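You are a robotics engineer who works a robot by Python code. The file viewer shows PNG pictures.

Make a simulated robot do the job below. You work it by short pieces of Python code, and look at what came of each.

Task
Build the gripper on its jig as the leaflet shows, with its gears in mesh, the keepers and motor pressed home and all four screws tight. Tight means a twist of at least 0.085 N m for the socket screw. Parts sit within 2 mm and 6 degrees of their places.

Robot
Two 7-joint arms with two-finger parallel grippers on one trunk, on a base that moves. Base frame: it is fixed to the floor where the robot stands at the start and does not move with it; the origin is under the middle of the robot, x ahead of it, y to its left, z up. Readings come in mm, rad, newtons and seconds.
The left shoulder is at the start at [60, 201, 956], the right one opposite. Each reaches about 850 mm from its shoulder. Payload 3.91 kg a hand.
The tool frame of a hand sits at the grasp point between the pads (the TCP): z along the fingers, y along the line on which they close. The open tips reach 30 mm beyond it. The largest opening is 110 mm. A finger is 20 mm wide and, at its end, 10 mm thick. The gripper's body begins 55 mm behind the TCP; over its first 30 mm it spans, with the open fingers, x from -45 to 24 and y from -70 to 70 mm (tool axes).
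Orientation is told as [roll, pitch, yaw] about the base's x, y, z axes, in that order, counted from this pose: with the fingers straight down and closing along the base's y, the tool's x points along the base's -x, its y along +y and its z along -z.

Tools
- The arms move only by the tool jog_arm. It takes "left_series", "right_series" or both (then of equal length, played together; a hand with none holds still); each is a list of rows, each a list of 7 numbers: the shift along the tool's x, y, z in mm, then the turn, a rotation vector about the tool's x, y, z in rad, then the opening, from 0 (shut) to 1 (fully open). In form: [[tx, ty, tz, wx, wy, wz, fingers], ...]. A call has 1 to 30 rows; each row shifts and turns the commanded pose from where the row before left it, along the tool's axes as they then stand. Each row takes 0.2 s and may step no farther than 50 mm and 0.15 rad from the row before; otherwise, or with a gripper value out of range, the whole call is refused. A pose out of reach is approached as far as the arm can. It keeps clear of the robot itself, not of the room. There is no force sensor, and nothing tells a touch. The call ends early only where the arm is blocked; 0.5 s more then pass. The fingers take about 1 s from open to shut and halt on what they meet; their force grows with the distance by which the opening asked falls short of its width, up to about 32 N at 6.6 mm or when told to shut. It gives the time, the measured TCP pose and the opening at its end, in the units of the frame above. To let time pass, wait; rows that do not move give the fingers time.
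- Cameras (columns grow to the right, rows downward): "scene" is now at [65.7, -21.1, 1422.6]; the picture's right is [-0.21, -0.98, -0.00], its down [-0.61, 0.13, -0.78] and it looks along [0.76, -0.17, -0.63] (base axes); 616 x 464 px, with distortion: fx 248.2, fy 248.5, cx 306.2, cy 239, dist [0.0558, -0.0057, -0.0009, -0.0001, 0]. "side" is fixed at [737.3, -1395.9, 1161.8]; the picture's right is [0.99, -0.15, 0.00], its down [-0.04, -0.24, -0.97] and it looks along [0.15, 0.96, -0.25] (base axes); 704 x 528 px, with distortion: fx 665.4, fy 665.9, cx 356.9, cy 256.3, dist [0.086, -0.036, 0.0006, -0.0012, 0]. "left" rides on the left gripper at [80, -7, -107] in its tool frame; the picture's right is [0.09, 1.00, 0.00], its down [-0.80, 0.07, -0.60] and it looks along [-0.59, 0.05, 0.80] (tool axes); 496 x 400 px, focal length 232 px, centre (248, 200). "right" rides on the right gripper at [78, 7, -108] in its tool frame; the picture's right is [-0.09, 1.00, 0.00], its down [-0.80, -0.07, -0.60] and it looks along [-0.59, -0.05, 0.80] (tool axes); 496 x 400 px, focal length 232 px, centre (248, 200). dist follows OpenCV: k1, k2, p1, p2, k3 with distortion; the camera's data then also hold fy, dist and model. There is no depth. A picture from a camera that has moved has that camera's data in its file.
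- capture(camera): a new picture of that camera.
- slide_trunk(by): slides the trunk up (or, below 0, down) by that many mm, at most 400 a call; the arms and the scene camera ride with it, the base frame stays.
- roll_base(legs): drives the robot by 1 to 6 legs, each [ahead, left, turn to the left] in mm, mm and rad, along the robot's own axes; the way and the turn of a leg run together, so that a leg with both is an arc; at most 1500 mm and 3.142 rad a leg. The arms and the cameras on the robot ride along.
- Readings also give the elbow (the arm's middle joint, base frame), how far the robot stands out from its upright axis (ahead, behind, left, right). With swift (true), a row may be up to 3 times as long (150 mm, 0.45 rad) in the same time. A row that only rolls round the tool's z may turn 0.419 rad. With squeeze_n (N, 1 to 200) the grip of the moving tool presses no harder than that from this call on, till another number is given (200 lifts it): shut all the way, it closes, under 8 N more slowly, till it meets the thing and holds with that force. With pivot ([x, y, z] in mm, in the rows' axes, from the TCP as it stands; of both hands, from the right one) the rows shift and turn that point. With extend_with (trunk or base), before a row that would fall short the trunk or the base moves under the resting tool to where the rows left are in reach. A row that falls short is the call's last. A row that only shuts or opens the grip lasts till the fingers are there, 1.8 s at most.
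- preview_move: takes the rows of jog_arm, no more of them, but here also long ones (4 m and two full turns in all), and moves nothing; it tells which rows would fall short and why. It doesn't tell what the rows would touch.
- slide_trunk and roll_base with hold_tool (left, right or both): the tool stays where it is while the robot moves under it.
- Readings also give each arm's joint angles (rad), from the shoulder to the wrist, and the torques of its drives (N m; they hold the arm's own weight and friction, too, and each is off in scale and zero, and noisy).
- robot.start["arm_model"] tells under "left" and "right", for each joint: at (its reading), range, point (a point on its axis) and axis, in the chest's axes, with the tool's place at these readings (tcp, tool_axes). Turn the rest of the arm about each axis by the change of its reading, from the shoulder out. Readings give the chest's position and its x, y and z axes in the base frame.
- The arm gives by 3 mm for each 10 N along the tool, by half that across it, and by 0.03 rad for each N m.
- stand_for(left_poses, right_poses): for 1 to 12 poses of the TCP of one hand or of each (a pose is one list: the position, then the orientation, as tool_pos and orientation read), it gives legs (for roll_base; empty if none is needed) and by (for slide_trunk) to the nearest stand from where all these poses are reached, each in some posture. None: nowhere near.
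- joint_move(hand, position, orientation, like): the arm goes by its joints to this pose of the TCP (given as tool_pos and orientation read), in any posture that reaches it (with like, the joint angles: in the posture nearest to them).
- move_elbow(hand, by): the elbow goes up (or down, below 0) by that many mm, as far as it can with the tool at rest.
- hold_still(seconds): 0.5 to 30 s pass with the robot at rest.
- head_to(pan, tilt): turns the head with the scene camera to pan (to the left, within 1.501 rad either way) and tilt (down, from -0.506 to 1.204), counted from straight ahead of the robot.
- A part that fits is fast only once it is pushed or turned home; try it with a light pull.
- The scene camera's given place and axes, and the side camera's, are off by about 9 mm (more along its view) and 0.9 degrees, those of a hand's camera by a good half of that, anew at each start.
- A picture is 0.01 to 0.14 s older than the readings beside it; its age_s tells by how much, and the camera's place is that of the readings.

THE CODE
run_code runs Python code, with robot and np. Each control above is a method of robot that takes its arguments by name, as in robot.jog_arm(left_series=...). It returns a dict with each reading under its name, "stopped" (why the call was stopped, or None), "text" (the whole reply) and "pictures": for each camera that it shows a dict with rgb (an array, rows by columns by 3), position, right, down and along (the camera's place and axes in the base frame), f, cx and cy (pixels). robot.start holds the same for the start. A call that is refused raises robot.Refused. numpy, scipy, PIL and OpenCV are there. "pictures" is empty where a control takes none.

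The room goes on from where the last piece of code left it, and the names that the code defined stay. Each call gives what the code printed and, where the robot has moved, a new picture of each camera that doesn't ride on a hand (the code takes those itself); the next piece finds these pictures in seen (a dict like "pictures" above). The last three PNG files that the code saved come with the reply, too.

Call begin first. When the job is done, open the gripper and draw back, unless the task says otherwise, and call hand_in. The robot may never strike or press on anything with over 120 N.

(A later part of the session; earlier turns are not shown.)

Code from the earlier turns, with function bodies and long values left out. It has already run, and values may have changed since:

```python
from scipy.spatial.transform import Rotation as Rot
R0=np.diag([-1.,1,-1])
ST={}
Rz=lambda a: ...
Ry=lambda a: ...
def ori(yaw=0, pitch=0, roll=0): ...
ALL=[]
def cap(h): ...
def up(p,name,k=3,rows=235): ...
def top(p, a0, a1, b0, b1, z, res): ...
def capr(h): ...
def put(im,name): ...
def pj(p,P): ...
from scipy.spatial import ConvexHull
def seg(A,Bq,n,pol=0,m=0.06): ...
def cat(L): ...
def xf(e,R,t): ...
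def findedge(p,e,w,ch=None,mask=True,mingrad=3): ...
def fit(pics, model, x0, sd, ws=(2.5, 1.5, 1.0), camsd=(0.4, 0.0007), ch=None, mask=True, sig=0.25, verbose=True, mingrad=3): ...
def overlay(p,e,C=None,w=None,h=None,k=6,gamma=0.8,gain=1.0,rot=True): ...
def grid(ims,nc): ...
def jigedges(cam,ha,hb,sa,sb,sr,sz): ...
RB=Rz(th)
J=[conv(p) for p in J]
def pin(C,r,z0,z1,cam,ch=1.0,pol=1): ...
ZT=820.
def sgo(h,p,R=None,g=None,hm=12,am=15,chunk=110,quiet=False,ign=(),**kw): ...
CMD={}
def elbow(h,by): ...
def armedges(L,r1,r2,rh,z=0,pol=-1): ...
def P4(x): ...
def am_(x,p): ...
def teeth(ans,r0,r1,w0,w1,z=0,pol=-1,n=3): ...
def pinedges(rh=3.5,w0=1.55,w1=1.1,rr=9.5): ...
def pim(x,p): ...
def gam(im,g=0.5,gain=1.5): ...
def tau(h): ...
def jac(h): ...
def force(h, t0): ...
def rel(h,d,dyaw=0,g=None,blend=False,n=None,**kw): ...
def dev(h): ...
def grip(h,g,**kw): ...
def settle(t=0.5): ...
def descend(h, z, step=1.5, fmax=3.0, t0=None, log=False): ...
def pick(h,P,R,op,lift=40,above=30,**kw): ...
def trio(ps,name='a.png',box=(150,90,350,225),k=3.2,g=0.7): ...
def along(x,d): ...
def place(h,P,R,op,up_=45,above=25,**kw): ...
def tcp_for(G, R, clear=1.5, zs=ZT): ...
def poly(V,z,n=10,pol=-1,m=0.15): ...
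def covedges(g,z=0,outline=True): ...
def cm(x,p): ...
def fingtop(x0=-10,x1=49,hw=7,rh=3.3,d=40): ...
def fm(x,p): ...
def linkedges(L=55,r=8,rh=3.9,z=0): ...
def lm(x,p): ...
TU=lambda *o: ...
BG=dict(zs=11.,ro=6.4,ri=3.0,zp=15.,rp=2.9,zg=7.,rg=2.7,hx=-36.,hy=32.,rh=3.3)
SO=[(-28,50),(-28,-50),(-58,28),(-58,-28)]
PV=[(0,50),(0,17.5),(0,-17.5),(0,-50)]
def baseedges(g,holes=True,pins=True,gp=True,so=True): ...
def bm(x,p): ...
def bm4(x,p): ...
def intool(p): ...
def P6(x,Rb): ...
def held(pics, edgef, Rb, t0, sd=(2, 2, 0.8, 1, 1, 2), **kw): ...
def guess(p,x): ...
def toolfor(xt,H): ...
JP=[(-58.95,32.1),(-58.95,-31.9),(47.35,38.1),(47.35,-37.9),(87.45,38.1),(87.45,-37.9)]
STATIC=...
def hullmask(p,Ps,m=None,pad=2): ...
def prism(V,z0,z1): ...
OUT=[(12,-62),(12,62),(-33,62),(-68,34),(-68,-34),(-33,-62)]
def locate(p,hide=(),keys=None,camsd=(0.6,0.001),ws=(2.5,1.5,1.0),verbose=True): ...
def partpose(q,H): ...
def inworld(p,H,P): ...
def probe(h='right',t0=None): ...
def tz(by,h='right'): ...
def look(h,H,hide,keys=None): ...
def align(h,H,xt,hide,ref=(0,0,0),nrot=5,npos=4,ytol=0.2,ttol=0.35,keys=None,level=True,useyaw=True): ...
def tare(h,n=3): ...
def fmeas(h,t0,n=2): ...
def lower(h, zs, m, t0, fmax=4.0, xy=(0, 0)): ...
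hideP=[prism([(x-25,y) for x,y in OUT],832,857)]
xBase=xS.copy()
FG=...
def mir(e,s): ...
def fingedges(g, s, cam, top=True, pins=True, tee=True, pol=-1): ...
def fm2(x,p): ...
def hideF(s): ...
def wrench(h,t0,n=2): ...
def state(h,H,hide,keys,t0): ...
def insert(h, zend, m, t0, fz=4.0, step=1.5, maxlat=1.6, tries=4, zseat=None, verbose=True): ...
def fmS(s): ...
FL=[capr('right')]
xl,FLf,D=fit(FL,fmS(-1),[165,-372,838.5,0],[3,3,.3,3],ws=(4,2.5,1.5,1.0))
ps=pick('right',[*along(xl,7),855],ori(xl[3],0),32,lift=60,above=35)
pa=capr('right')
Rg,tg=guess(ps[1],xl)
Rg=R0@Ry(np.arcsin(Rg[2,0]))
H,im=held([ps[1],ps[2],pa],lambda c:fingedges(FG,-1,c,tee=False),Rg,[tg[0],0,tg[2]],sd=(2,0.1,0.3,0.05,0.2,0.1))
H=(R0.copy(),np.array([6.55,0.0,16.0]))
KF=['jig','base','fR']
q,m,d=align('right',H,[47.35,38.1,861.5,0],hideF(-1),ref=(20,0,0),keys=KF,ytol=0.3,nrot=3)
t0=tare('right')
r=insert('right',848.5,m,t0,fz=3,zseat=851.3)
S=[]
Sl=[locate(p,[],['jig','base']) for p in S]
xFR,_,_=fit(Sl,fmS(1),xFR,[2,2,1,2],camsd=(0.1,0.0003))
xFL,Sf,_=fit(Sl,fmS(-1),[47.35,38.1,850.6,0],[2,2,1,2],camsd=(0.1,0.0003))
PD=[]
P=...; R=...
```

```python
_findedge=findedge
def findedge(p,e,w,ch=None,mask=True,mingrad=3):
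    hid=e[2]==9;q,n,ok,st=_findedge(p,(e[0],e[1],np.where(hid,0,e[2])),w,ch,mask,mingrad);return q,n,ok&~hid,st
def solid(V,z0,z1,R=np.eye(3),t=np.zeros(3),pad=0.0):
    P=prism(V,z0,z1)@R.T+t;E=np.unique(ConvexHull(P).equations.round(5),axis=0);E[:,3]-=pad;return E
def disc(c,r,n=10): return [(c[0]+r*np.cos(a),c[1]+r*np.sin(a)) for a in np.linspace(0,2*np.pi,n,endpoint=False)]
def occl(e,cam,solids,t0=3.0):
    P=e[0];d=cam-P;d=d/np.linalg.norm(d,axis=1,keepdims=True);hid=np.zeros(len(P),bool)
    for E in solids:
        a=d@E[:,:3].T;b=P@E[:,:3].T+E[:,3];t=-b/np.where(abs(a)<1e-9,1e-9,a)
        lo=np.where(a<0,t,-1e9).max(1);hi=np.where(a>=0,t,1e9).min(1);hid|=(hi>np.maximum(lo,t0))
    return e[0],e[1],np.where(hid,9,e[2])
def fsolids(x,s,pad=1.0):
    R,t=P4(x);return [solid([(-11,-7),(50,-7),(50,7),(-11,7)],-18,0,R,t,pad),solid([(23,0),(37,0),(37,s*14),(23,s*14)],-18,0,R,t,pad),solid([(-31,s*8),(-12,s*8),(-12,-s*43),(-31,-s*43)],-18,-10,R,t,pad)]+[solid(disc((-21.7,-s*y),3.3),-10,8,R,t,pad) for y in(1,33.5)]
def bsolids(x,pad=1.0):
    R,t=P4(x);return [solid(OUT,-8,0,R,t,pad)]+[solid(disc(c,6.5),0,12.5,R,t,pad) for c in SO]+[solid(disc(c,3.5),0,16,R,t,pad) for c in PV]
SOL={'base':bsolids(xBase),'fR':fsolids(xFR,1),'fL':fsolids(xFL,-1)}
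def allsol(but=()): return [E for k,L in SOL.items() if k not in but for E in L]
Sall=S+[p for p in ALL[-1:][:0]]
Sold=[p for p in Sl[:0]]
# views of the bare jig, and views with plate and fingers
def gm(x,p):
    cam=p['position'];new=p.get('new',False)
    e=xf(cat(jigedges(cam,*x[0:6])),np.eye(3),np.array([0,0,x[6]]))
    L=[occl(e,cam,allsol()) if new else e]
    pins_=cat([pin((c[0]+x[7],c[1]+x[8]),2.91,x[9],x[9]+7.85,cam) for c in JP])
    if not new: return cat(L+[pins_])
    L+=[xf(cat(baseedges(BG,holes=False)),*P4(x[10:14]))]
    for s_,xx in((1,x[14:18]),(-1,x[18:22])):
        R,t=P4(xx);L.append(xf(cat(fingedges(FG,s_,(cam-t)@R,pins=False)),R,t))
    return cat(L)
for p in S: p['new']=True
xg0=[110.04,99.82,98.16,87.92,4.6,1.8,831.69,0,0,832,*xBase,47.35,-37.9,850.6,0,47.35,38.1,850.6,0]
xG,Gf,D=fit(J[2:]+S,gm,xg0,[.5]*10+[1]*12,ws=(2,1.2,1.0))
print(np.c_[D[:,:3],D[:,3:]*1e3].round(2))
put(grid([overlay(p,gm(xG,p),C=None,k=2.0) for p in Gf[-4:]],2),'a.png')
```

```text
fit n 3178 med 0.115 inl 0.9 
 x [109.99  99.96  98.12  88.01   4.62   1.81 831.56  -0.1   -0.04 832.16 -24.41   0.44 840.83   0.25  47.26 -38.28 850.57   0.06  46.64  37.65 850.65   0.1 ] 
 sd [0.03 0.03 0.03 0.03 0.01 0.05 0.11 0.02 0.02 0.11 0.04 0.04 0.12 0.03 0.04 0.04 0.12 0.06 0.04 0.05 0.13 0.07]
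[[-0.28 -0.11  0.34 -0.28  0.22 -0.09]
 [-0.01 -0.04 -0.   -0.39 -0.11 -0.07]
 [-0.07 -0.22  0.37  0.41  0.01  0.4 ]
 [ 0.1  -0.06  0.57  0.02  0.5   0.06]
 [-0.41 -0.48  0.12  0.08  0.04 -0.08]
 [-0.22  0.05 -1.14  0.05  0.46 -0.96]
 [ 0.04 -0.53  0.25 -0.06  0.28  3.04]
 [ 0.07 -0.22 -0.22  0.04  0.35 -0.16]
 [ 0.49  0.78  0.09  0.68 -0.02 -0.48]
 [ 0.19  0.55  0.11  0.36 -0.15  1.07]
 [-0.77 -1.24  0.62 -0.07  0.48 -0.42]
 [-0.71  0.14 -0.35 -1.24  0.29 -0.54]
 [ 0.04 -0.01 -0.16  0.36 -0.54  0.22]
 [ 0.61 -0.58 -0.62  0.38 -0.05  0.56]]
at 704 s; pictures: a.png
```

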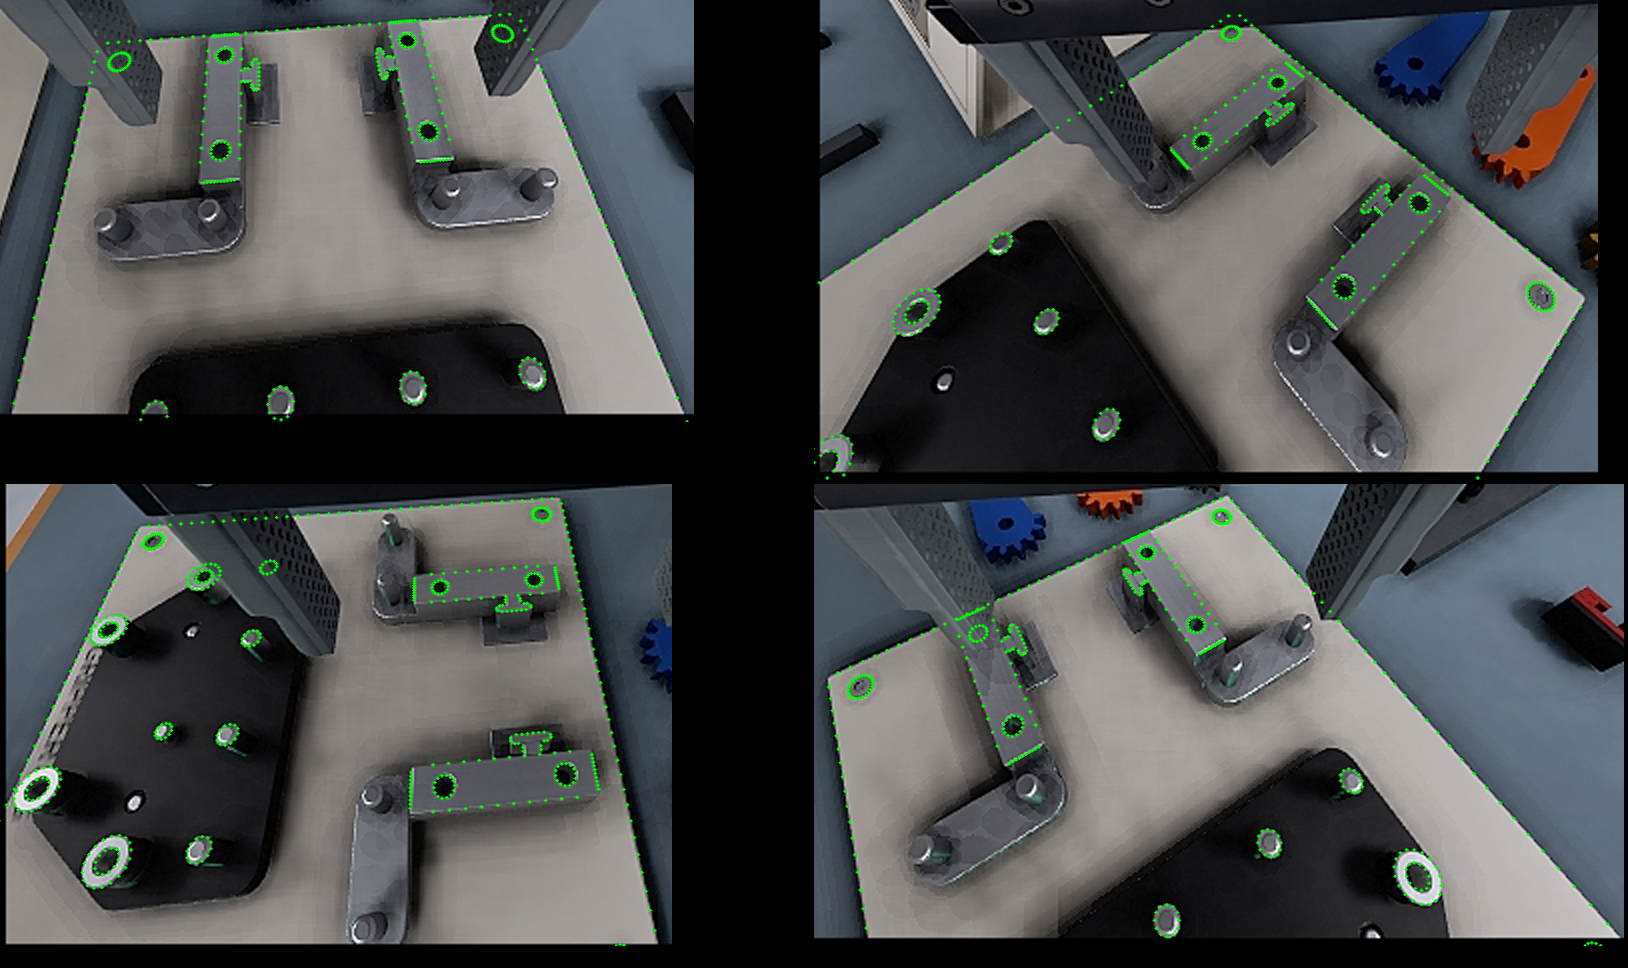

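```python
xBase=xG[10:14].copy();xFR=xG[14:18].copy();xFL=xG[18:22].copy()
SOL={'base':bsolids(xBase),'fR':fsolids(xFR,1),'fL':fsolids(xFL,-1)}
def fst(x,s,**k): return lambda cam:[xf(e,*P4(x)) for e in fingedges(FG,s,(cam-x[:3])@Rz(np.radians(x[3])),pins=False,**k)]
STATIC={'jig':lambda cam:[xf(e,np.eye(3),np.array([0,0,831.56])) for e in jigedges(cam,110,99.96,98.12,88.01,4.62,1.81)],
 'base':lambda cam:[xf(e,*P4(xBase)) for e in baseedges(BG,holes=False)],'fR':fst(xFR,1),'fL':fst(xFL,-1)}
def statics(cam,keys): return cat([occl(cat(STATIC[k](cam)),cam,allsol(but=(k,))) for k in keys])
def locate(p,hide=(),keys=None,camsd=(0.6,0.001),ws=(2.5,1.5,1.0),verbose=True):
    keys=keys or list(STATIC);m=hullmask(p,hide);e0=statics(p['position'],keys)
    x,(q,),D=fit([p],lambda x,q:e0,[0.],[1e-6],ws=ws,camsd=camsd,mask=m,verbose=False)
    qq,nn,ok,st=findedge(q,e0,1.0,None,m);r=((pj(q,e0[0])-qq)*nn).sum(1)[ok]
    if verbose: print(' located: n',ok.sum(),'med',round(float(np.median(abs(r))),2),'shift',D[0,:3].round(2),(D[0,3:]*1e3).round(1))
    q['_e']=tuple(a[ok] for a in e0);return q
PG=dict(hl=15,y0=-5,y1=5.4,sl=7.5,sw=1.9,nk=3.5)
def padedges(g,ends=True):
    hl,y0,y1,sl,sw,nk=[g[k] for k in('hl','y0','y1','sl','sw','nk')]
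    V=[(-hl,y0),(-nk,y0),(-nk,-sw),(-sl,-sw),(-sl,sw),(sl,sw),(sl,-sw),(nk,-sw),(nk,y0),(hl,y0),(hl,y1),(-hl,y1)]
    L=[]
    for i in range(12):
        A,Bq=np.array(V[i]),np.array(V[(i+1)%12]);l=np.linalg.norm(A-Bq)
        if not ends and i in(9,11): continue
        L.append(seg([*A,0],[*Bq,0],max(2,int(l/1.3)),-1,min(0.4,1.2/l)))
    return L
pk_=list(PG);CR=(1,-0.7,0)
def pdm(x,p): return xf(cat(padedges(dict(zip(pk_,x[4:])))),*P4(x))
xP,Pf,D=fit(PD,pdm,[-34.7,-198.4,838,-3.5,*PG.values()],[2,2,2,2]+[1]*6,ch=CR,ws=(2,1.5,1.0));print(D[:,:3])
put(grid([overlay(p,pdm(xP,p),k=7) for p in Pf],4),'a.png')
```

```text
Traceback (most recent call last):
  File "code80", line 25, in <module>
    xP,Pf,D=fit(PD,pdm,[-34.7,-198.4,838,-3.5,*PG.values()],[2,2,2,2]+[1]*6,ch=CR,ws=(2,1.5,1.0));print(D[:,:3])
            ~~~^^^^^^^^^^^^^^^^^^^^^^^^^^^^^^^^^^^^^^^^^^^^^^^^^^^^^^^^^^^^^^^^^^^^^^^^^^^^^^^^^^
  File "code30", line 75, in fit
    e=np.zeros(nx);e[k]=1e-3;Jm[:,k]=(rs(x+e,D[j])-r)/1e-3
                                      ~~^^^^^^^^^^
  File "code30", line 71, in rs
    p=shift(p0,d_);return ((pj(p,model(x_,p)[0])-q)*nn).sum(1)[ok]
                            ~~~~~~~~~~~~~~~~~~~~^~
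ValueError: operands could not be broadcast together with shapes (78,2) (80,2)
at 704 s; pictures: none, as the robot has not moved
```

```python
def padedges(g,ends=True):
    hl,y0,y1,sl,sw,nk=[g[k] for k in('hl','y0','y1','sl','sw','nk')]
    V=[(-hl,y0),(-nk,y0),(-nk,-sw),(-sl,-sw),(-sl,sw),(sl,sw),(sl,-sw),(nk,-sw),(nk,y0),(hl,y0),(hl,y1),(-hl,y1)]
    N=[8,2,2,2,10,2,2,2,8,7,20,7];L=[]
    for i in range(12):
        if not ends and i in(9,11): continue
        L.append(seg([*V[i],0],[*V[(i+1)%12],0],N[i],-1,0.38 if N[i]==2 else 0.12))
    return L
xP,Pf,D=fit(PD,pdm,[-34.7,-198.4,838,-3.5,*PG.values()],[2,2,2,2]+[1]*6,ch=CR,ws=(2,1.5,1.0));print(D[:,:3])
put(grid([overlay(p,pdm(xP,p),k=7) for p in Pf],4),'a.png')
```

```text
fit n 288 med 0.138 inl 0.94 
 x [ -35.2  -197.84  839.12   -3.74   14.85   -5.17    5.43    7.39    1.95    3.38] 
 sd [0.24 0.21 0.57 0.12 0.06 0.05 0.04 0.06 0.03 0.06]
[[-0.173  0.344  0.157]
 [-0.259 -0.072 -0.219]
 [ 0.775 -0.568  0.222]
 [-0.323  0.274 -0.205]]
at 704 s; pictures: a.png
```

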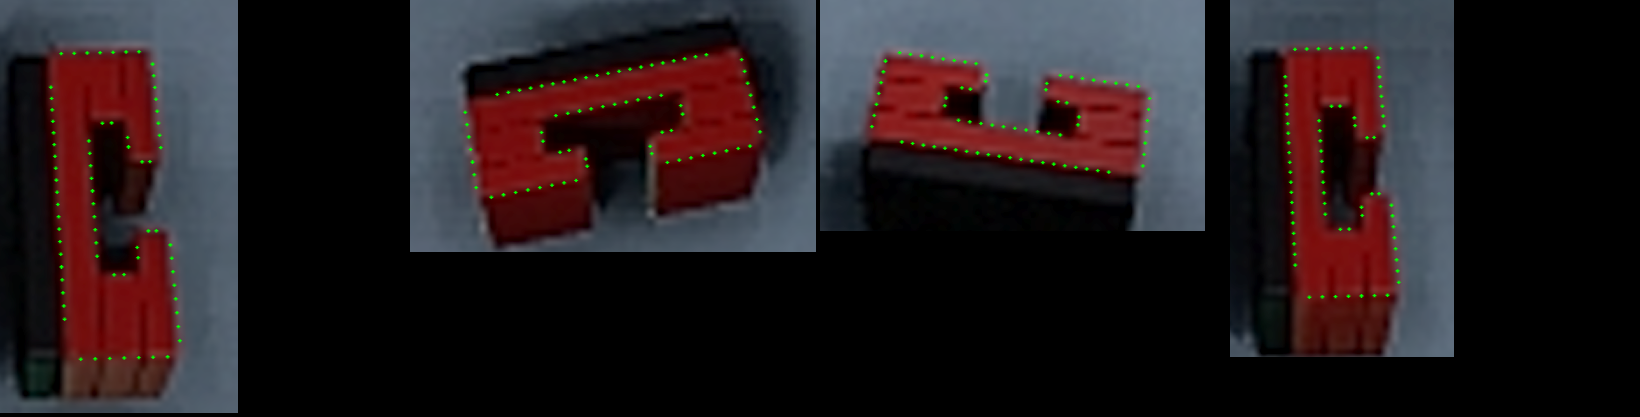

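```python
PG.update(hl=15,y0=-5.2,y1=5.47,sl=7.47,sw=1.97,nk=3.42)
def pdm4(x,p): return xf(cat(padedges(PG)),*P4(x))
xP,Pf,D=fit(PD,pdm4,xP[:4],[2,2,2,2],ch=CR,ws=(1.5,1.0))
def padgrasp(xP,lean=-20):
    R=ori(xP[3]+90,lean);Rp,tp_=P4(xP);tip=tp_+Rp@[0,5.5,0];tip[2]=ZT+2.5+10*abs(R[2,0]);return tip-29.8*R[:,2],R
P,R=padgrasp(xP);print(P)
sgo('right',P+[0,0,40],R,g=0.45)
ps=pick('right',P,R,46,lift=45,above=35)
Rg,tg=guess(ps[1],xP);print(Rg,tg)
trio(ps,box=(190,110,300,200),k=5.5)
```

```text
fit n 288 med 0.136 inl 0.93 
 x [ -34.94 -197.93  838.05   -3.74] 
 sd [0.21 0.21 0.31 0.12]
[ -33.92  -182.268  853.923]
right p [ -33.   -181.66  893.3 ] yaw,pitch,roll [ 86.59 -19.77  -0.11] w 49.6 q [-0.155, 0.679, 0.206, 1.904, -0.902, 1.091, -0.524]
 arm {} hand {} elbow [-182. -282. 1304.] chest z 1045.2
width 29.0 f [ 0.5 -0.  -0.5] dev [ 0.3 -1.  -0.3]
 arm {} hand {} elbow [-158. -270. 1284.] chest z 1045.2
lifted, width 29.0
[[-0.001 -0.94   0.341]
 [-1.     0.002  0.003]
 [-0.003 -0.341 -0.94 ]] [ 9.644  0.069 20.556]
at 715 s; pictures: scene, side, a.png
```

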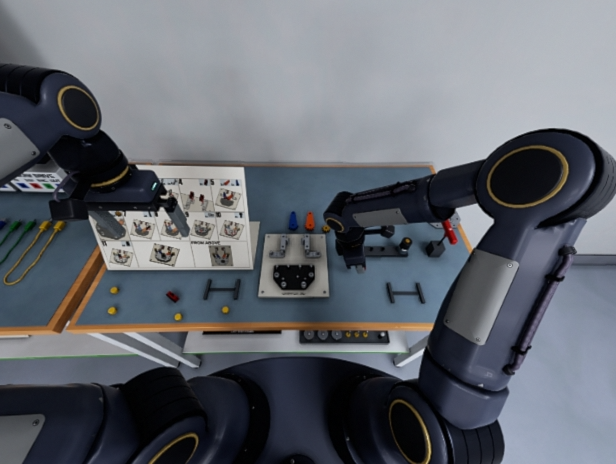

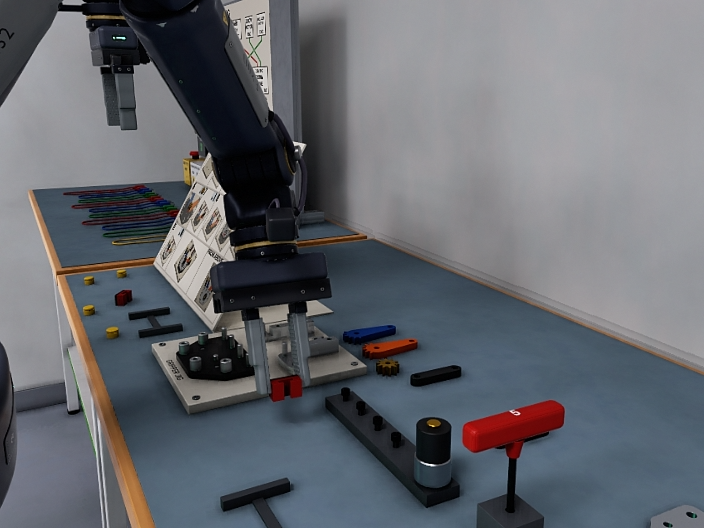

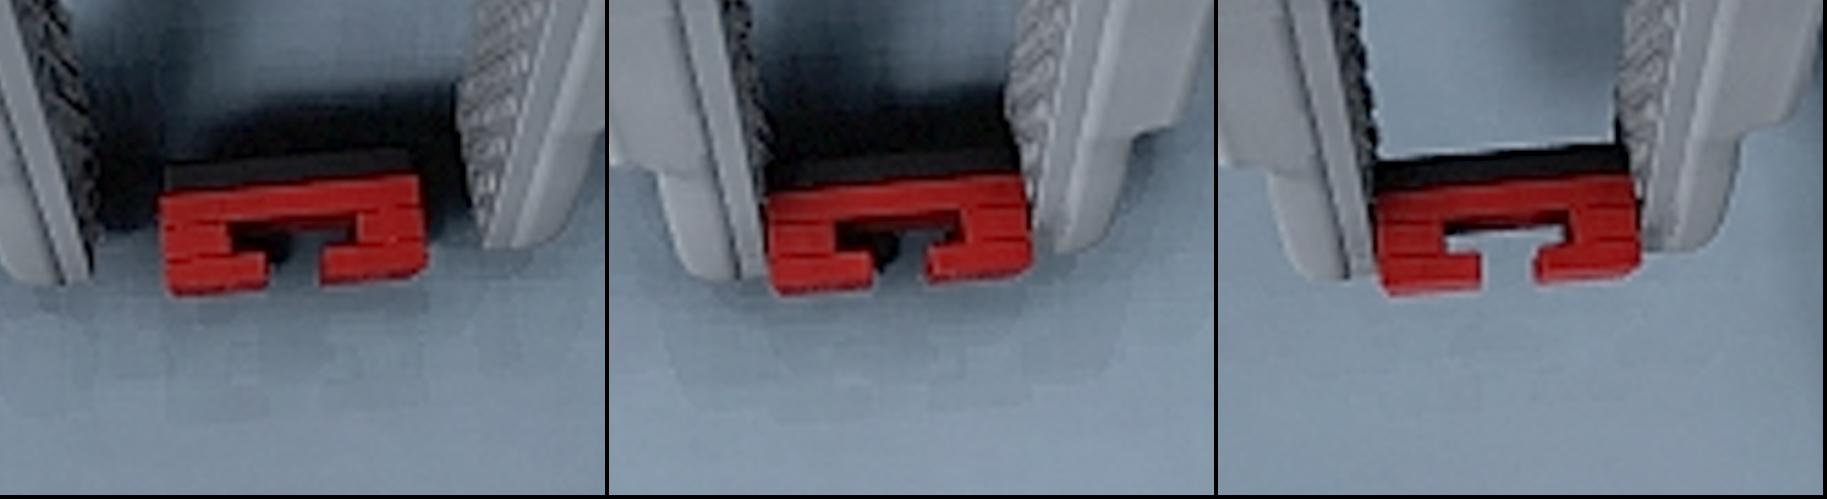

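```python
def held(pics,edgef,Rb,t0,sd=(2,2,0.3,0.2,0.2,2),k=5,gamma=0.6,**kw):
    # pose of a held part in the tool frame; corrections are in the part's own axes
    T=[intool(p) for p in pics];t0=np.array(t0,float)
    def PP(x): return Rb@Rot.from_rotvec(np.radians(x[3:6])).as_matrix(),t0+Rb@x[:3]
    def m(x,p):
        R,t=PP(x);return xf(cat(edgef((p['position']-t)@R)),R,t)
    x,Tf,_=fit(T,m,np.zeros(6),sd,camsd=None,**kw)
    return PP(x),overlay(Tf[-1],m(x,Tf[-1]),k=k,gamma=gamma)
def guess2(ps,x):
    A=[guess(p,x) for p in ps[:2]];return Rot.from_matrix([a[0] for a in A]).mean().as_matrix(),np.mean([a[1] for a in A],0)
H,im=held(ps[1:],lambda c:padedges(PG),*guess2(ps,xP),sd=(1,1,0.15,0.1,0.1,0.5),ch=CR,k=10);print(H)
def onpart(x,v,dyaw=0): return [*(P4(x)[0]@np.array(v,float)+x[:3]),x[3]+dyaw]
xt=onpart(xFR,[30,12.5,21]);print(xt)
P,R=toolfor(xt,H);sgo('right',[20,-120,915],R);sgo('right',P+[0,0,25],R,hm=8,am=5);sgo('right',P,R,hm=8,am=5)
hidePad=[prism([(-15,-5.3),(15,-5.3),(15,9),(-15,9)],-18,0)]
q,m,d=align('right',H,xt,hidePad,keys=['jig','fR','fL','base'],ytol=0.35,nrot=3)
Rf,tf=P4(xFR);t,e,R=partpose(q,H)
put(grid([im,overlay(q,cat([xf(cat(fingedges(FG,1,np.zeros(3),pins=False)),Rf,tf)]),C=t,w=90,h=60,k=11)],2),'b.png');put(overlay(q,q['_e'],k=3),'a.png')
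```

```text
fit n 106 med 0.211 inl 0.8 
 x [0.21 0.07 0.09 0.01 0.   0.09] 
 sd [0.05 0.03 0.15 0.1  0.1  0.18]
(array([[-0.003, -0.94 ,  0.341],
       [-1.   ,  0.004,  0.001],
       [-0.003, -0.341, -0.94 ]]), array([ 9.725,  0.038, 20.393]))
[np.float64(77.24959838818666), np.float64(-25.746471241957515), np.float64(871.5683877157842), np.float64(0.056582939529878945)]
right p [  19.77 -119.62  915.2 ] yaw,pitch,roll [ 90.03 -20.     0.29] w 29.0 q [-0.255, 0.817, 0.239, 1.618, -0.843, 1.25, -0.618]
 arm {} hand {} elbow [-152. -240. 1283.] chest z 1045.2
right p [ 78.71  -8.71 912.7 ] yaw,pitch,roll [ 89.8  -20.17   0.34] w 29.0 q [-0.412, 1.119, 0.269, 1.133, -0.812, 1.452, -0.651]
 arm {'leaflet': 32.5} hand {'leaflet': 41.7} elbow [-111. -157. 1226.] chest z 1045.3
right p [ 76.05 -10.03 886.4 ] yaw,pitch,roll [ 89.92 -20.     0.29] w 29.0 q [-0.401, 1.154, 0.255, 1.148, -0.822, 1.401, -0.634]
 arm {'leaflet': 25.9} hand {'leaflet': 43.1} elbow [-104. -154. 1217.] chest z 1045.3
 off [ 0.18  0.81 -0.55] yaw 0.0 tilt [ 0.18 -0.19] n 289
 mean off [ 0.03 -0.05  0.07] scatter [0.16 0.23 0.25] last [ 0.16 -0.27  0.35] yaw [ 0.05  0.11 -0.17]
at 723 s; pictures: scene, side, b.png, a.png
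```

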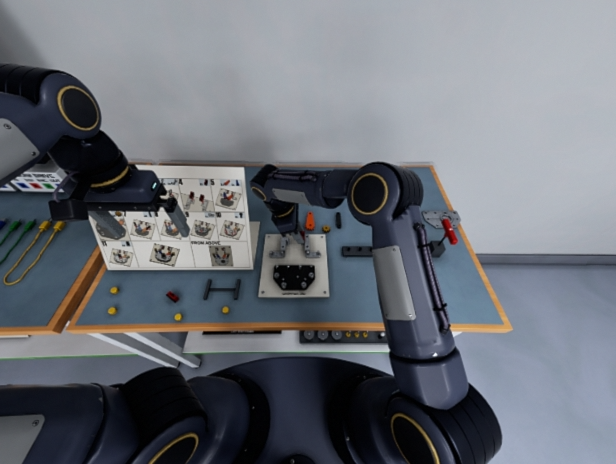

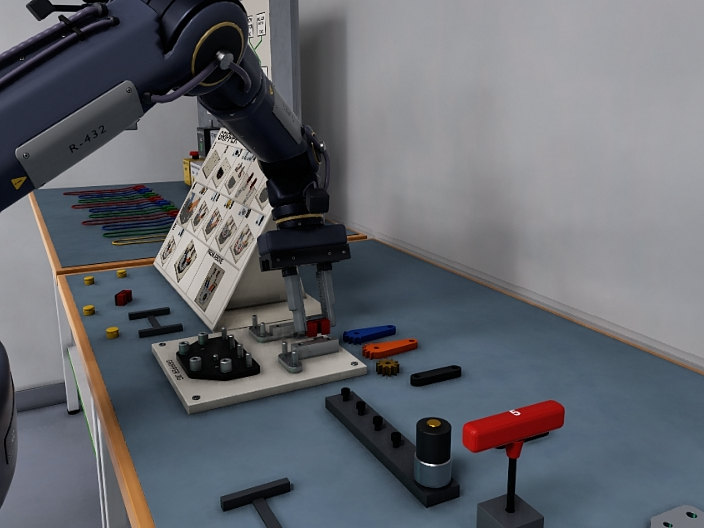

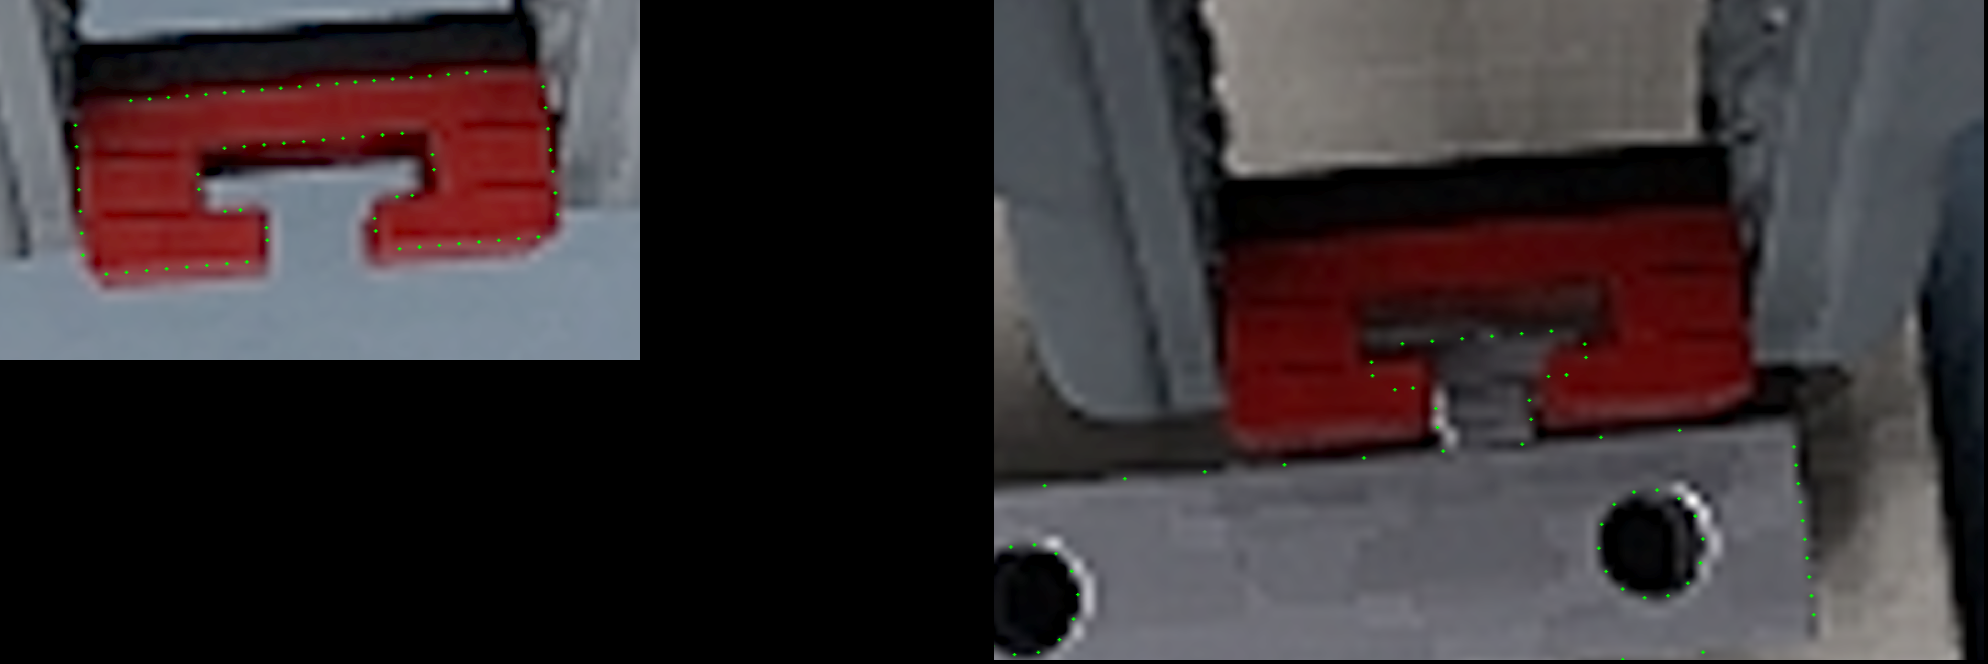

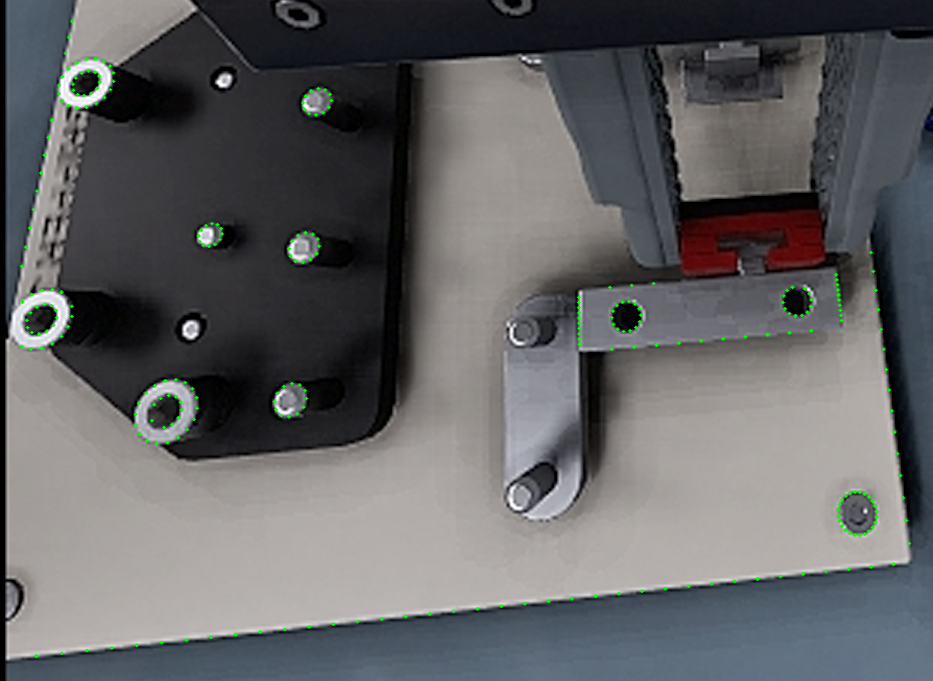

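```python
KF=['jig','fR','fL','base'];t0=tare('right')
rel('right',[d[0],d[1],869.5-m[2]-CMD['right'][0][2]])
r=insert('right',849.5,m,t0,fz=2.5,zseat=853.5,tries=5);print(r);state('right',H,hidePad,KF,t0)
pa=capr('right');trio([pa],box=(190,110,300,200),k=5.5)
```

```text
aim [ 77.25 -25.75 868.  ] read z 868.1 f [-0.1 -0.1 -0.3]
  aim [ 77.25 -25.75 866.5 ] read z 868.1 f [-0.3 -0.1  2.6]
  aim [ 76.88 -25.41 866.5 ] read z 867.3 f [ 0.3 -1.2  2.6]
  aim [ 76.88 -25.64 866.5 ] read z 867.3 f [ 0.3 -1.   2.5]
  aim [ 76.88 -25.84 866.5 ] read z 867.3 f [ 0.2 -0.7  2.5]
  aim [ 76.39 -25.92 866.5 ] read z 867.3 f [ 0.1 -0.5  2.6]
  aim [ 76.81 -26.19 866.5 ] read z 868.3 f [-0.1  0.8  2.6]
stuck
  part [ 76.43 -25.95 867.57] [ 0.07  0.1  -0.23] aim [ 76.81 -26.19 866.5 ] F [0.1 0.8 2.5] M [-0.06  0.05 -0.  ]
at 736 s; pictures: scene, side, a.png
```

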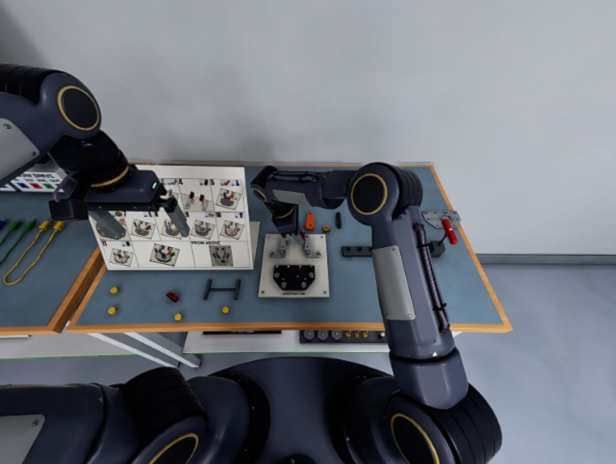

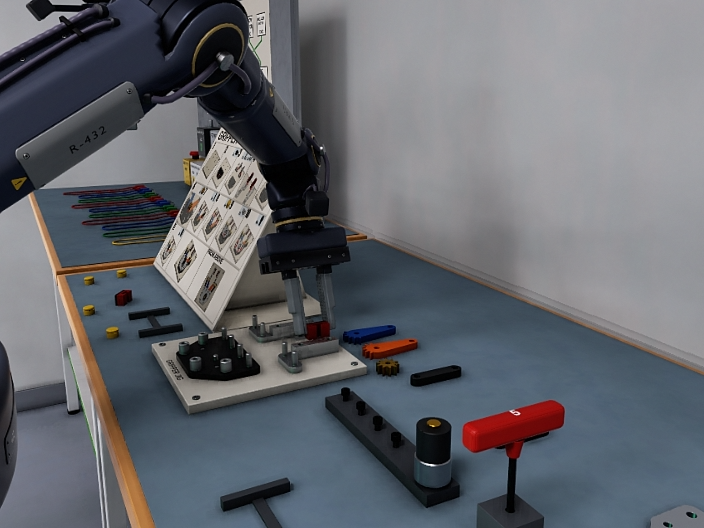

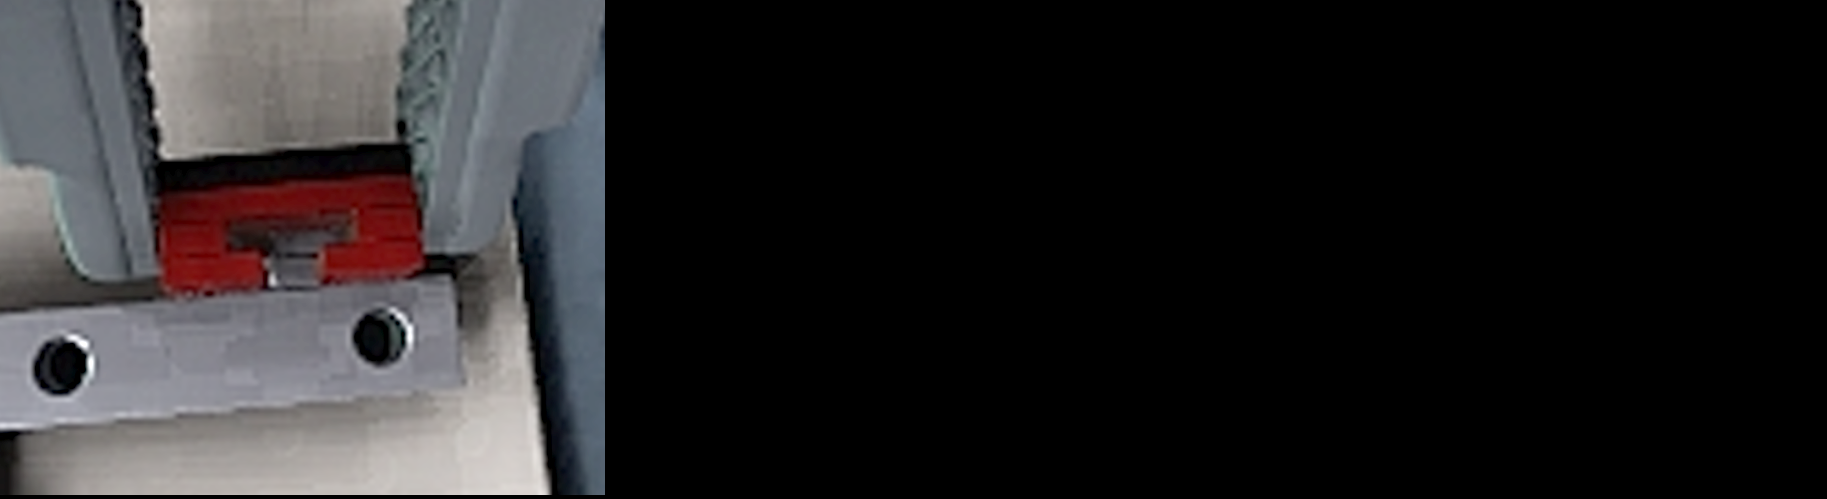

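```python
rel('right',[0,0,7]);settle()
LOG=[]
def step_log(d):
    rel('right',d);settle();q,t,e,R=look('right',H,hidePad,KF)
    LOG.append((CMD['right'][0].copy(),q['ftp'].copy(),np.array(ST['right_joint angles'])))
    print((CMD['right'][0]-LOG[0][0]).round(2),(q['ftp']-LOG[0][1]).round(2),'base',((q['ftp']-LOG[0][1])@RB.T).round(2),e.round(2),((LOG[-1][2]-LOG[0][2])*1000).round(),ST['chest position'][2])
step_log([0,0,0])
for d in [(0.2,0,0)]*12+[(-0.2,0,0)]*8+[(0,0.2,0)]*10+[(0,0,0.2)]*10: step_log(d)
```

```text
[0. 0. 0.] [0. 0. 0.] base [0. 0. 0.] [ 0.05  0.13 -0.2 ] [0. 0. 0. 0. 0. 0. 0.] 1045.3
[0.2 0.  0. ] [-0.    0.01 -0.02] base [-0.    0.01 -0.02] [ 0.05  0.13 -0.2 ] [0. 0. 0. 0. 1. 0. 0.] 1045.3
[0.4 0.  0. ] [-0.   -0.01 -0.06] base [-0.   -0.01 -0.06] [ 0.04  0.14 -0.2 ] [0. 0. 0. 0. 0. 0. 0.] 1045.3
[0.6 0.  0. ] [-0.01 -0.01 -0.06] base [-0.   -0.01 -0.06] [ 0.04  0.14 -0.2 ] [0. 0. 0. 0. 0. 0. 0.] 1045.3
[0.8 0.  0. ] [ 0.89 -0.24 -0.75] base [ 0.92  0.05 -0.75] [ 0.05  0.1  -0.17] [ 2.  4. -2. -4.  0.  0. -2.] 1045.3
[1. 0. 0.] [ 0.92 -0.23 -0.71] base [ 0.95  0.08 -0.71] [ 0.05  0.11 -0.14] [ 2.  4. -2. -4.  0.  0. -2.] 1045.3
[1.2 0.  0. ] [ 0.86 -0.22 -0.71] base [ 0.88  0.07 -0.71] [ 0.05  0.1  -0.15] [ 2.  4. -2. -4.  0.  0. -2.] 1045.3
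[1.4 0.  0. ] [ 0.87 -0.21 -0.67] base [ 0.89  0.08 -0.67] [ 0.05  0.09 -0.15] [ 2.  4. -2. -4.  0.  0. -2.] 1045.3
[1.6 0.  0. ] [1.78 0.7  0.35] base [1.46 1.23 0.35] [ 0.07  0.13 -0.21] [  0.   5.   0. -11.   1.   3.  -6.] 1045.3
[1.8 0.  0. ] [1.8  0.66 0.44] base [1.49 1.2  0.44] [ 0.05  0.12 -0.22] [  0.   5.   0. -11.   1.   3.  -6.] 1045.3
[2. 0. 0.] [ 1.75  0.41 -0.37] base [ 1.52  0.95 -0.37] [ 0.06  0.13 -0.17] [ 0.  5. -2. -9.  0.  2. -4.] 1045.3
[2.2 0.  0. ] [ 1.78  0.44 -0.31] base [ 1.55  0.98 -0.31] [ 0.06  0.13 -0.17] [ 0.  5. -2. -9.  0.  2. -4.] 1045.3
[2.4 0.  0. ] [ 2.72  0.17 -0.17] base [ 2.53  1.03 -0.17] [ 0.04  0.15 -0.14] [  0.   7.  -2. -14.   0.   3.  -7.] 1045.3
[2.2 0.  0. ] [ 2.75  0.19 -0.13] base [ 2.55  1.06 -0.13] [ 0.04  0.15 -0.15] [  0.   7.  -2. -14.   0.   3.  -7.] 1045.3
[2. 0. 0.] [ 2.75  0.19 -0.11] base [ 2.55  1.06 -0.11] [ 0.04  0.15 -0.15] [  0.   7.  -2. -14.   0.   3.  -7.] 1045.3
[1.8 0.  0. ] [1.6  0.07 0.24] base [1.5  0.57 0.24] [ 0.06  0.1  -0.16] [ 0.  4. -2. -7.  1.  2. -4.] 1045.3
[1.6 0.  0. ] [1.58 0.08 0.15] base [1.48 0.58 0.15] [ 0.06  0.11 -0.17] [ 0.  4. -2. -7.  1.  2. -4.] 1045.3
[1.4 0.  0. ] [1.6  0.07 0.17] base [1.49 0.57 0.17] [ 0.05  0.11 -0.17] [ 0.  4. -2. -7.  1.  2. -4.] 1045.3
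[1.2 0.  0. ] [1.59 0.08 0.17] base [1.49 0.58 0.17] [ 0.06  0.11 -0.17] [ 0.  4. -2. -7.  1.  2. -4.] 1045.3
[1. 0. 0.] [1.59 0.06 0.16] base [1.49 0.56 0.16] [ 0.05  0.1  -0.17] [ 0.  4. -2. -7.  1.  2. -4.] 1045.3
[0.8 0.  0. ] [ 0.64 -0.15  0.3 ] base [0.65 0.06 0.3 ] [ 0.05  0.17 -0.18] [ 0.  0. -2. -2.  1.  2. -2.] 1045.3
[0.8 0.2 0. ] [ 0.63 -0.15  0.24] base [0.64 0.06 0.24] [ 0.05  0.18 -0.18] [ 0.  0. -2. -2.  1.  2. -2.] 1045.3
[0.8 0.4 0. ] [ 0.53  0.77 -0.52] base [ 0.26  0.9  -0.52] [ 0.06  0.15 -0.17] [-2.  4. -2. -4.  1.  0.  0.] 1045.3
[0.8 0.6 0. ] [ 0.54  0.66 -0.45] base [ 0.3   0.8  -0.45] [ 0.05  0.16 -0.16] [-2.  4. -2. -4.  1.  0.  0.] 1045.3
[0.8 0.8 0. ] [ 0.53  0.66 -0.46] base [ 0.29  0.8  -0.46] [ 0.06  0.16 -0.16] [-2.  4. -2. -4.  1.  0.  0.] 1045.3
[0.8 1.  0. ] [ 0.53  0.66 -0.45] base [ 0.29  0.8  -0.45] [ 0.06  0.15 -0.16] [-2.  4. -2. -4.  1.  0.  0.] 1045.3
[0.8 1.2 0. ] [ 0.53  0.66 -0.46] base [ 0.29  0.79 -0.46] [ 0.06  0.15 -0.16] [-2.  4. -2. -4.  1.  0.  0.] 1045.3
[0.8 1.4 0. ] [ 1.44  1.56 -0.33] base [ 0.87  1.93 -0.33] [ 0.05  0.16 -0.2 ] [ -2.   7.  -2. -11.   1.   3.  -4.] 1045.3
[0.8 1.6 0. ] [ 1.47  1.47 -0.28] base [ 0.92  1.86 -0.28] [ 0.05  0.16 -0.18] [ -2.   7.  -2. -11.   1.   3.  -4.] 1045.3
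[0.8 1.8 0. ] [ 1.45  1.52 -0.25] base [ 0.9   1.9  -0.25] [ 0.04  0.15 -0.2 ] [ -2.   7.  -2. -11.   1.   3.  -4.] 1045.3
[0.8 2.  0. ] [0.31 2.34 0.08] base [-0.45  2.32  0.08] [ 0.05  0.11 -0.18] [-3.  5.  0. -9.  3.  3.  0.] 1045.3
[0.8 2.  0.2] [0.33 2.32 0.03] base [-0.42  2.3   0.03] [ 0.05  0.13 -0.17] [-3.  5.  0. -9.  3.  3.  0.] 1045.3
[0.8 2.  0.4] [0.3  2.33 0.05] base [-0.46  2.31  0.05] [ 0.05  0.11 -0.17] [-3.  5.  0. -9.  3.  3.  0.] 1045.3
[0.8 2.  0.6] [0.27 2.14 0.28] base [-0.42  2.11  0.28] [ 0.05  0.14 -0.18] [-3.  5.  0. -7.  3.  3.  0.] 1045.3
[0.8 2.  0.8] [0.26 2.17 0.24] base [-0.44  2.14  0.24] [ 0.05  0.14 -0.18] [-3.  5.  0. -7.  3.  3.  0.] 1045.3
[0.8 2.  1. ] [0.24 2.03 1.5 ] base [-0.41  2.    1.5 ] [ 0.04  0.15 -0.22] [-5.  2.  0. -7.  3.  5. -2.] 1045.3
[0.8 2.  1.2] [0.26 2.02 1.44] base [-0.4   2.    1.44] [ 0.05  0.16 -0.21] [-5.  2.  0. -7.  3.  5. -2.] 1045.3
[0.8 2.  1.4] [0.26 2.02 1.46] base [-0.4   2.    1.46] [ 0.04  0.16 -0.21] [-3.  2.  0. -7.  3.  5. -2.] 1045.3
[0.8 2.  1.6] [1.13 1.87 1.6 ] base [0.48 2.13 1.6 ] [ 0.05  0.15 -0.23] [ -3.   4.   0. -11.   3.   7.  -4.] 1045.3
[0.8 2.  1.8] [1.15 1.86 1.66] base [0.5  2.13 1.66] [ 0.05  0.15 -0.22] [ -3.   4.   0. -11.   3.   7.  -4.] 1045.3
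[0.8 2.  2. ] [1.13 1.87 1.65] base [0.48 2.14 1.65] [ 0.06  0.15 -0.22] [ -3.   4.   0. -11.   3.   7.  -4.] 1045.3
at 771 s; pictures: scene, side
```

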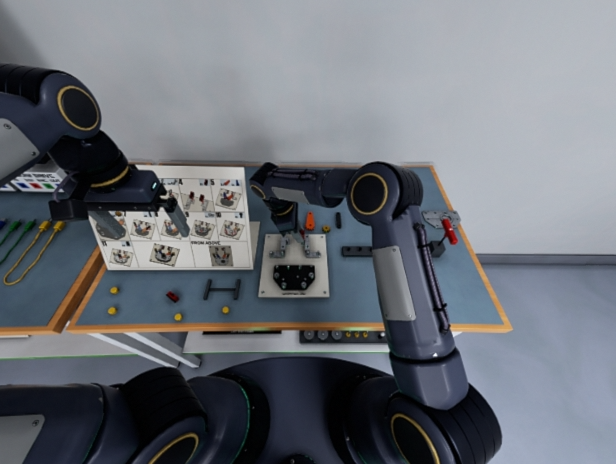

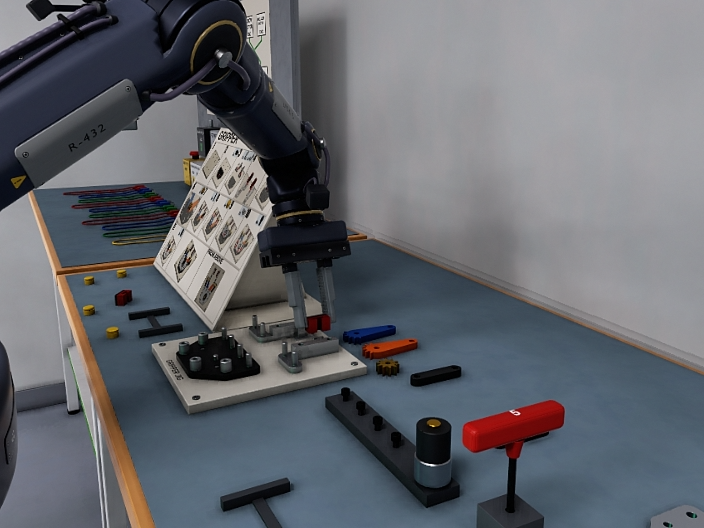

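```python
def aim(h,m,tgt,step=3):
    rel(h,np.array(tgt,float)-m-CMD[h][0],step=step)
def tapin(h,m,xy,zentry,t0,press=1.6,ntry=14,fz=1.7,vis=None,rmax=0.8,deep=2.0):
    # try to get 'deep' mm past the entry; each try lands a little differently
    xy=np.array(xy,float)
    for i in range(ntry):
        r=0 if i<3 else min(rmax,0.3+0.07*(i-3));o=r*np.array([np.cos(2.4*i),np.sin(2.4*i)])
        aim(h,m,[*(xy+o),zentry+1.0]);aim(h,m,[*(xy+o),zentry-press],step=1.4);f_=fmeas(h,t0)
        s_=vis() if vis else None
        print('  try',i,o.round(2),'f',f_.round(1),'' if s_ is None else s_.round(2))
        if f_[2]<fz and (s_ is None or s_[2]<zentry-0.7):
            c=xy+o if s_ is None else 0.5*(s_[:2]+xy)
            aim(h,m,[*c,zentry-press-deep],step=1.4);f_=fmeas(h,t0);s_=vis() if vis else None
            print('   deeper: f',f_.round(1),'' if s_ is None else s_.round(2))
            if (s_ is None and f_[2]<fz+1) or (s_ is not None and s_[2]<zentry-press-0.6): return True
    return False
def visf(h,H,hide,keys,ref=(0,0,0)):
    def f():
        q,t,e,R=look(h,H,hide,keys);return t+R@np.array(ref,float)
    return f
m=np.mean([(l[1]-l[0]) for l in LOG],0)+q['ftR']@H[1];print(m)
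aim('right',m,[xt[0],xt[1],871]);t0=tare('right')
ok=tapin('right',m,xt[:2],867.7,t0,vis=visf('right',H,hidePad,KF));print(ok)
```

```text
[ -0.165 -16.368 -15.137]
  try 0 [0. 0.] f [-0.4 -1.2  3. ] [ 76.71 -26.07 867.5 ]
  try 1 [-0.  0.] f [ 1.  -0.1  2.7] [ 77.03 -26.31 867.62]
  try 2 [ 0. -0.] f [ 1.1 -0.3  2.6] [ 77.39 -26.64 867.58]
  try 3 [0.18 0.24] f [ 0.4 -0.2  0.7] [ 77.36 -25.94 866.61]
   deeper: f [ 0.   0.  -0.4] [ 77.19 -26.03 864.72]
True
at 784 s; pictures: scene, side
```

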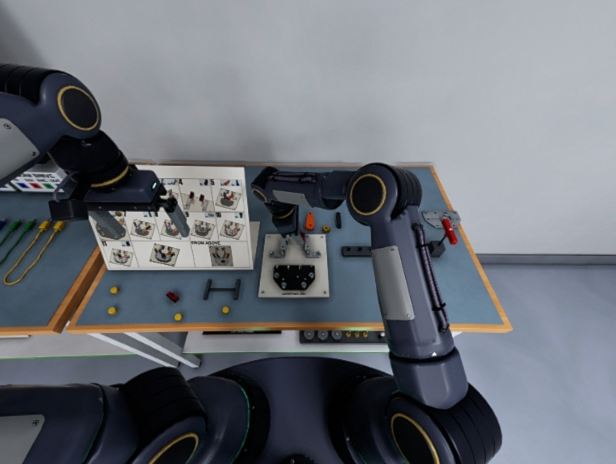

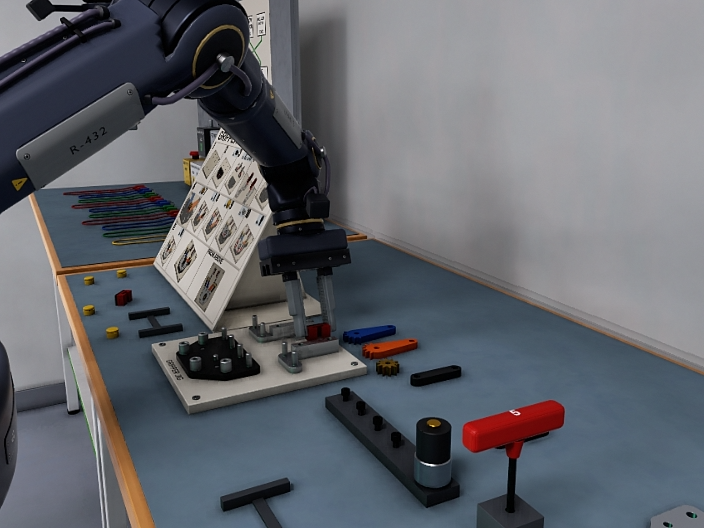

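```python
def slide(h,m,zend,t0,step=2.5,fz=3.5,vis=None):
    while True:
        z=CMD[h][0][2]+m[2]
        if z-zend<0.05: return 'end'
        rel(h,[0,0,-min(step,z-zend)],step=1.5);f_=fmeas(h,t0);s_=vis() if vis else None
        print('  aim z',round(CMD[h][0][2]+m[2],1),'f',f_.round(1),'' if s_ is None else s_.round(2))
        if f_[2]>fz: return 'bears'
print(slide('right',m,849.0,t0,vis=visf('right',H,hidePad,KF)))
pa=capr('right');trio([pa],box=(190,110,300,200),k=5.5)
```

```text
aim z 861.6 f [ 0.2  0.6 -0.2] [ 77.06 -26.12 861.78]
  aim z 859.1 f [ 0.2  0.7 -0.2] [ 76.91 -26.12 860.02]
  aim z 856.6 f [-0.4  2.8  0.6] [ 77.51 -26.15 857.41]
  aim z 854.1 f [ 0.2  0.9 -0. ] [ 77.4  -26.11 854.59]
  aim z 851.6 f [ 0.   0.8 -0.2] [ 77.17 -26.16 851.64]
  aim z 849.1 f [-0.   2.   3.3] [ 77.15 -26.2  851.61]
  aim z 849.0 f [-0.5  1.8  5.9] [ 77.16 -26.18 851.48]
bears
at 795 s; pictures: scene, side, a.png
```

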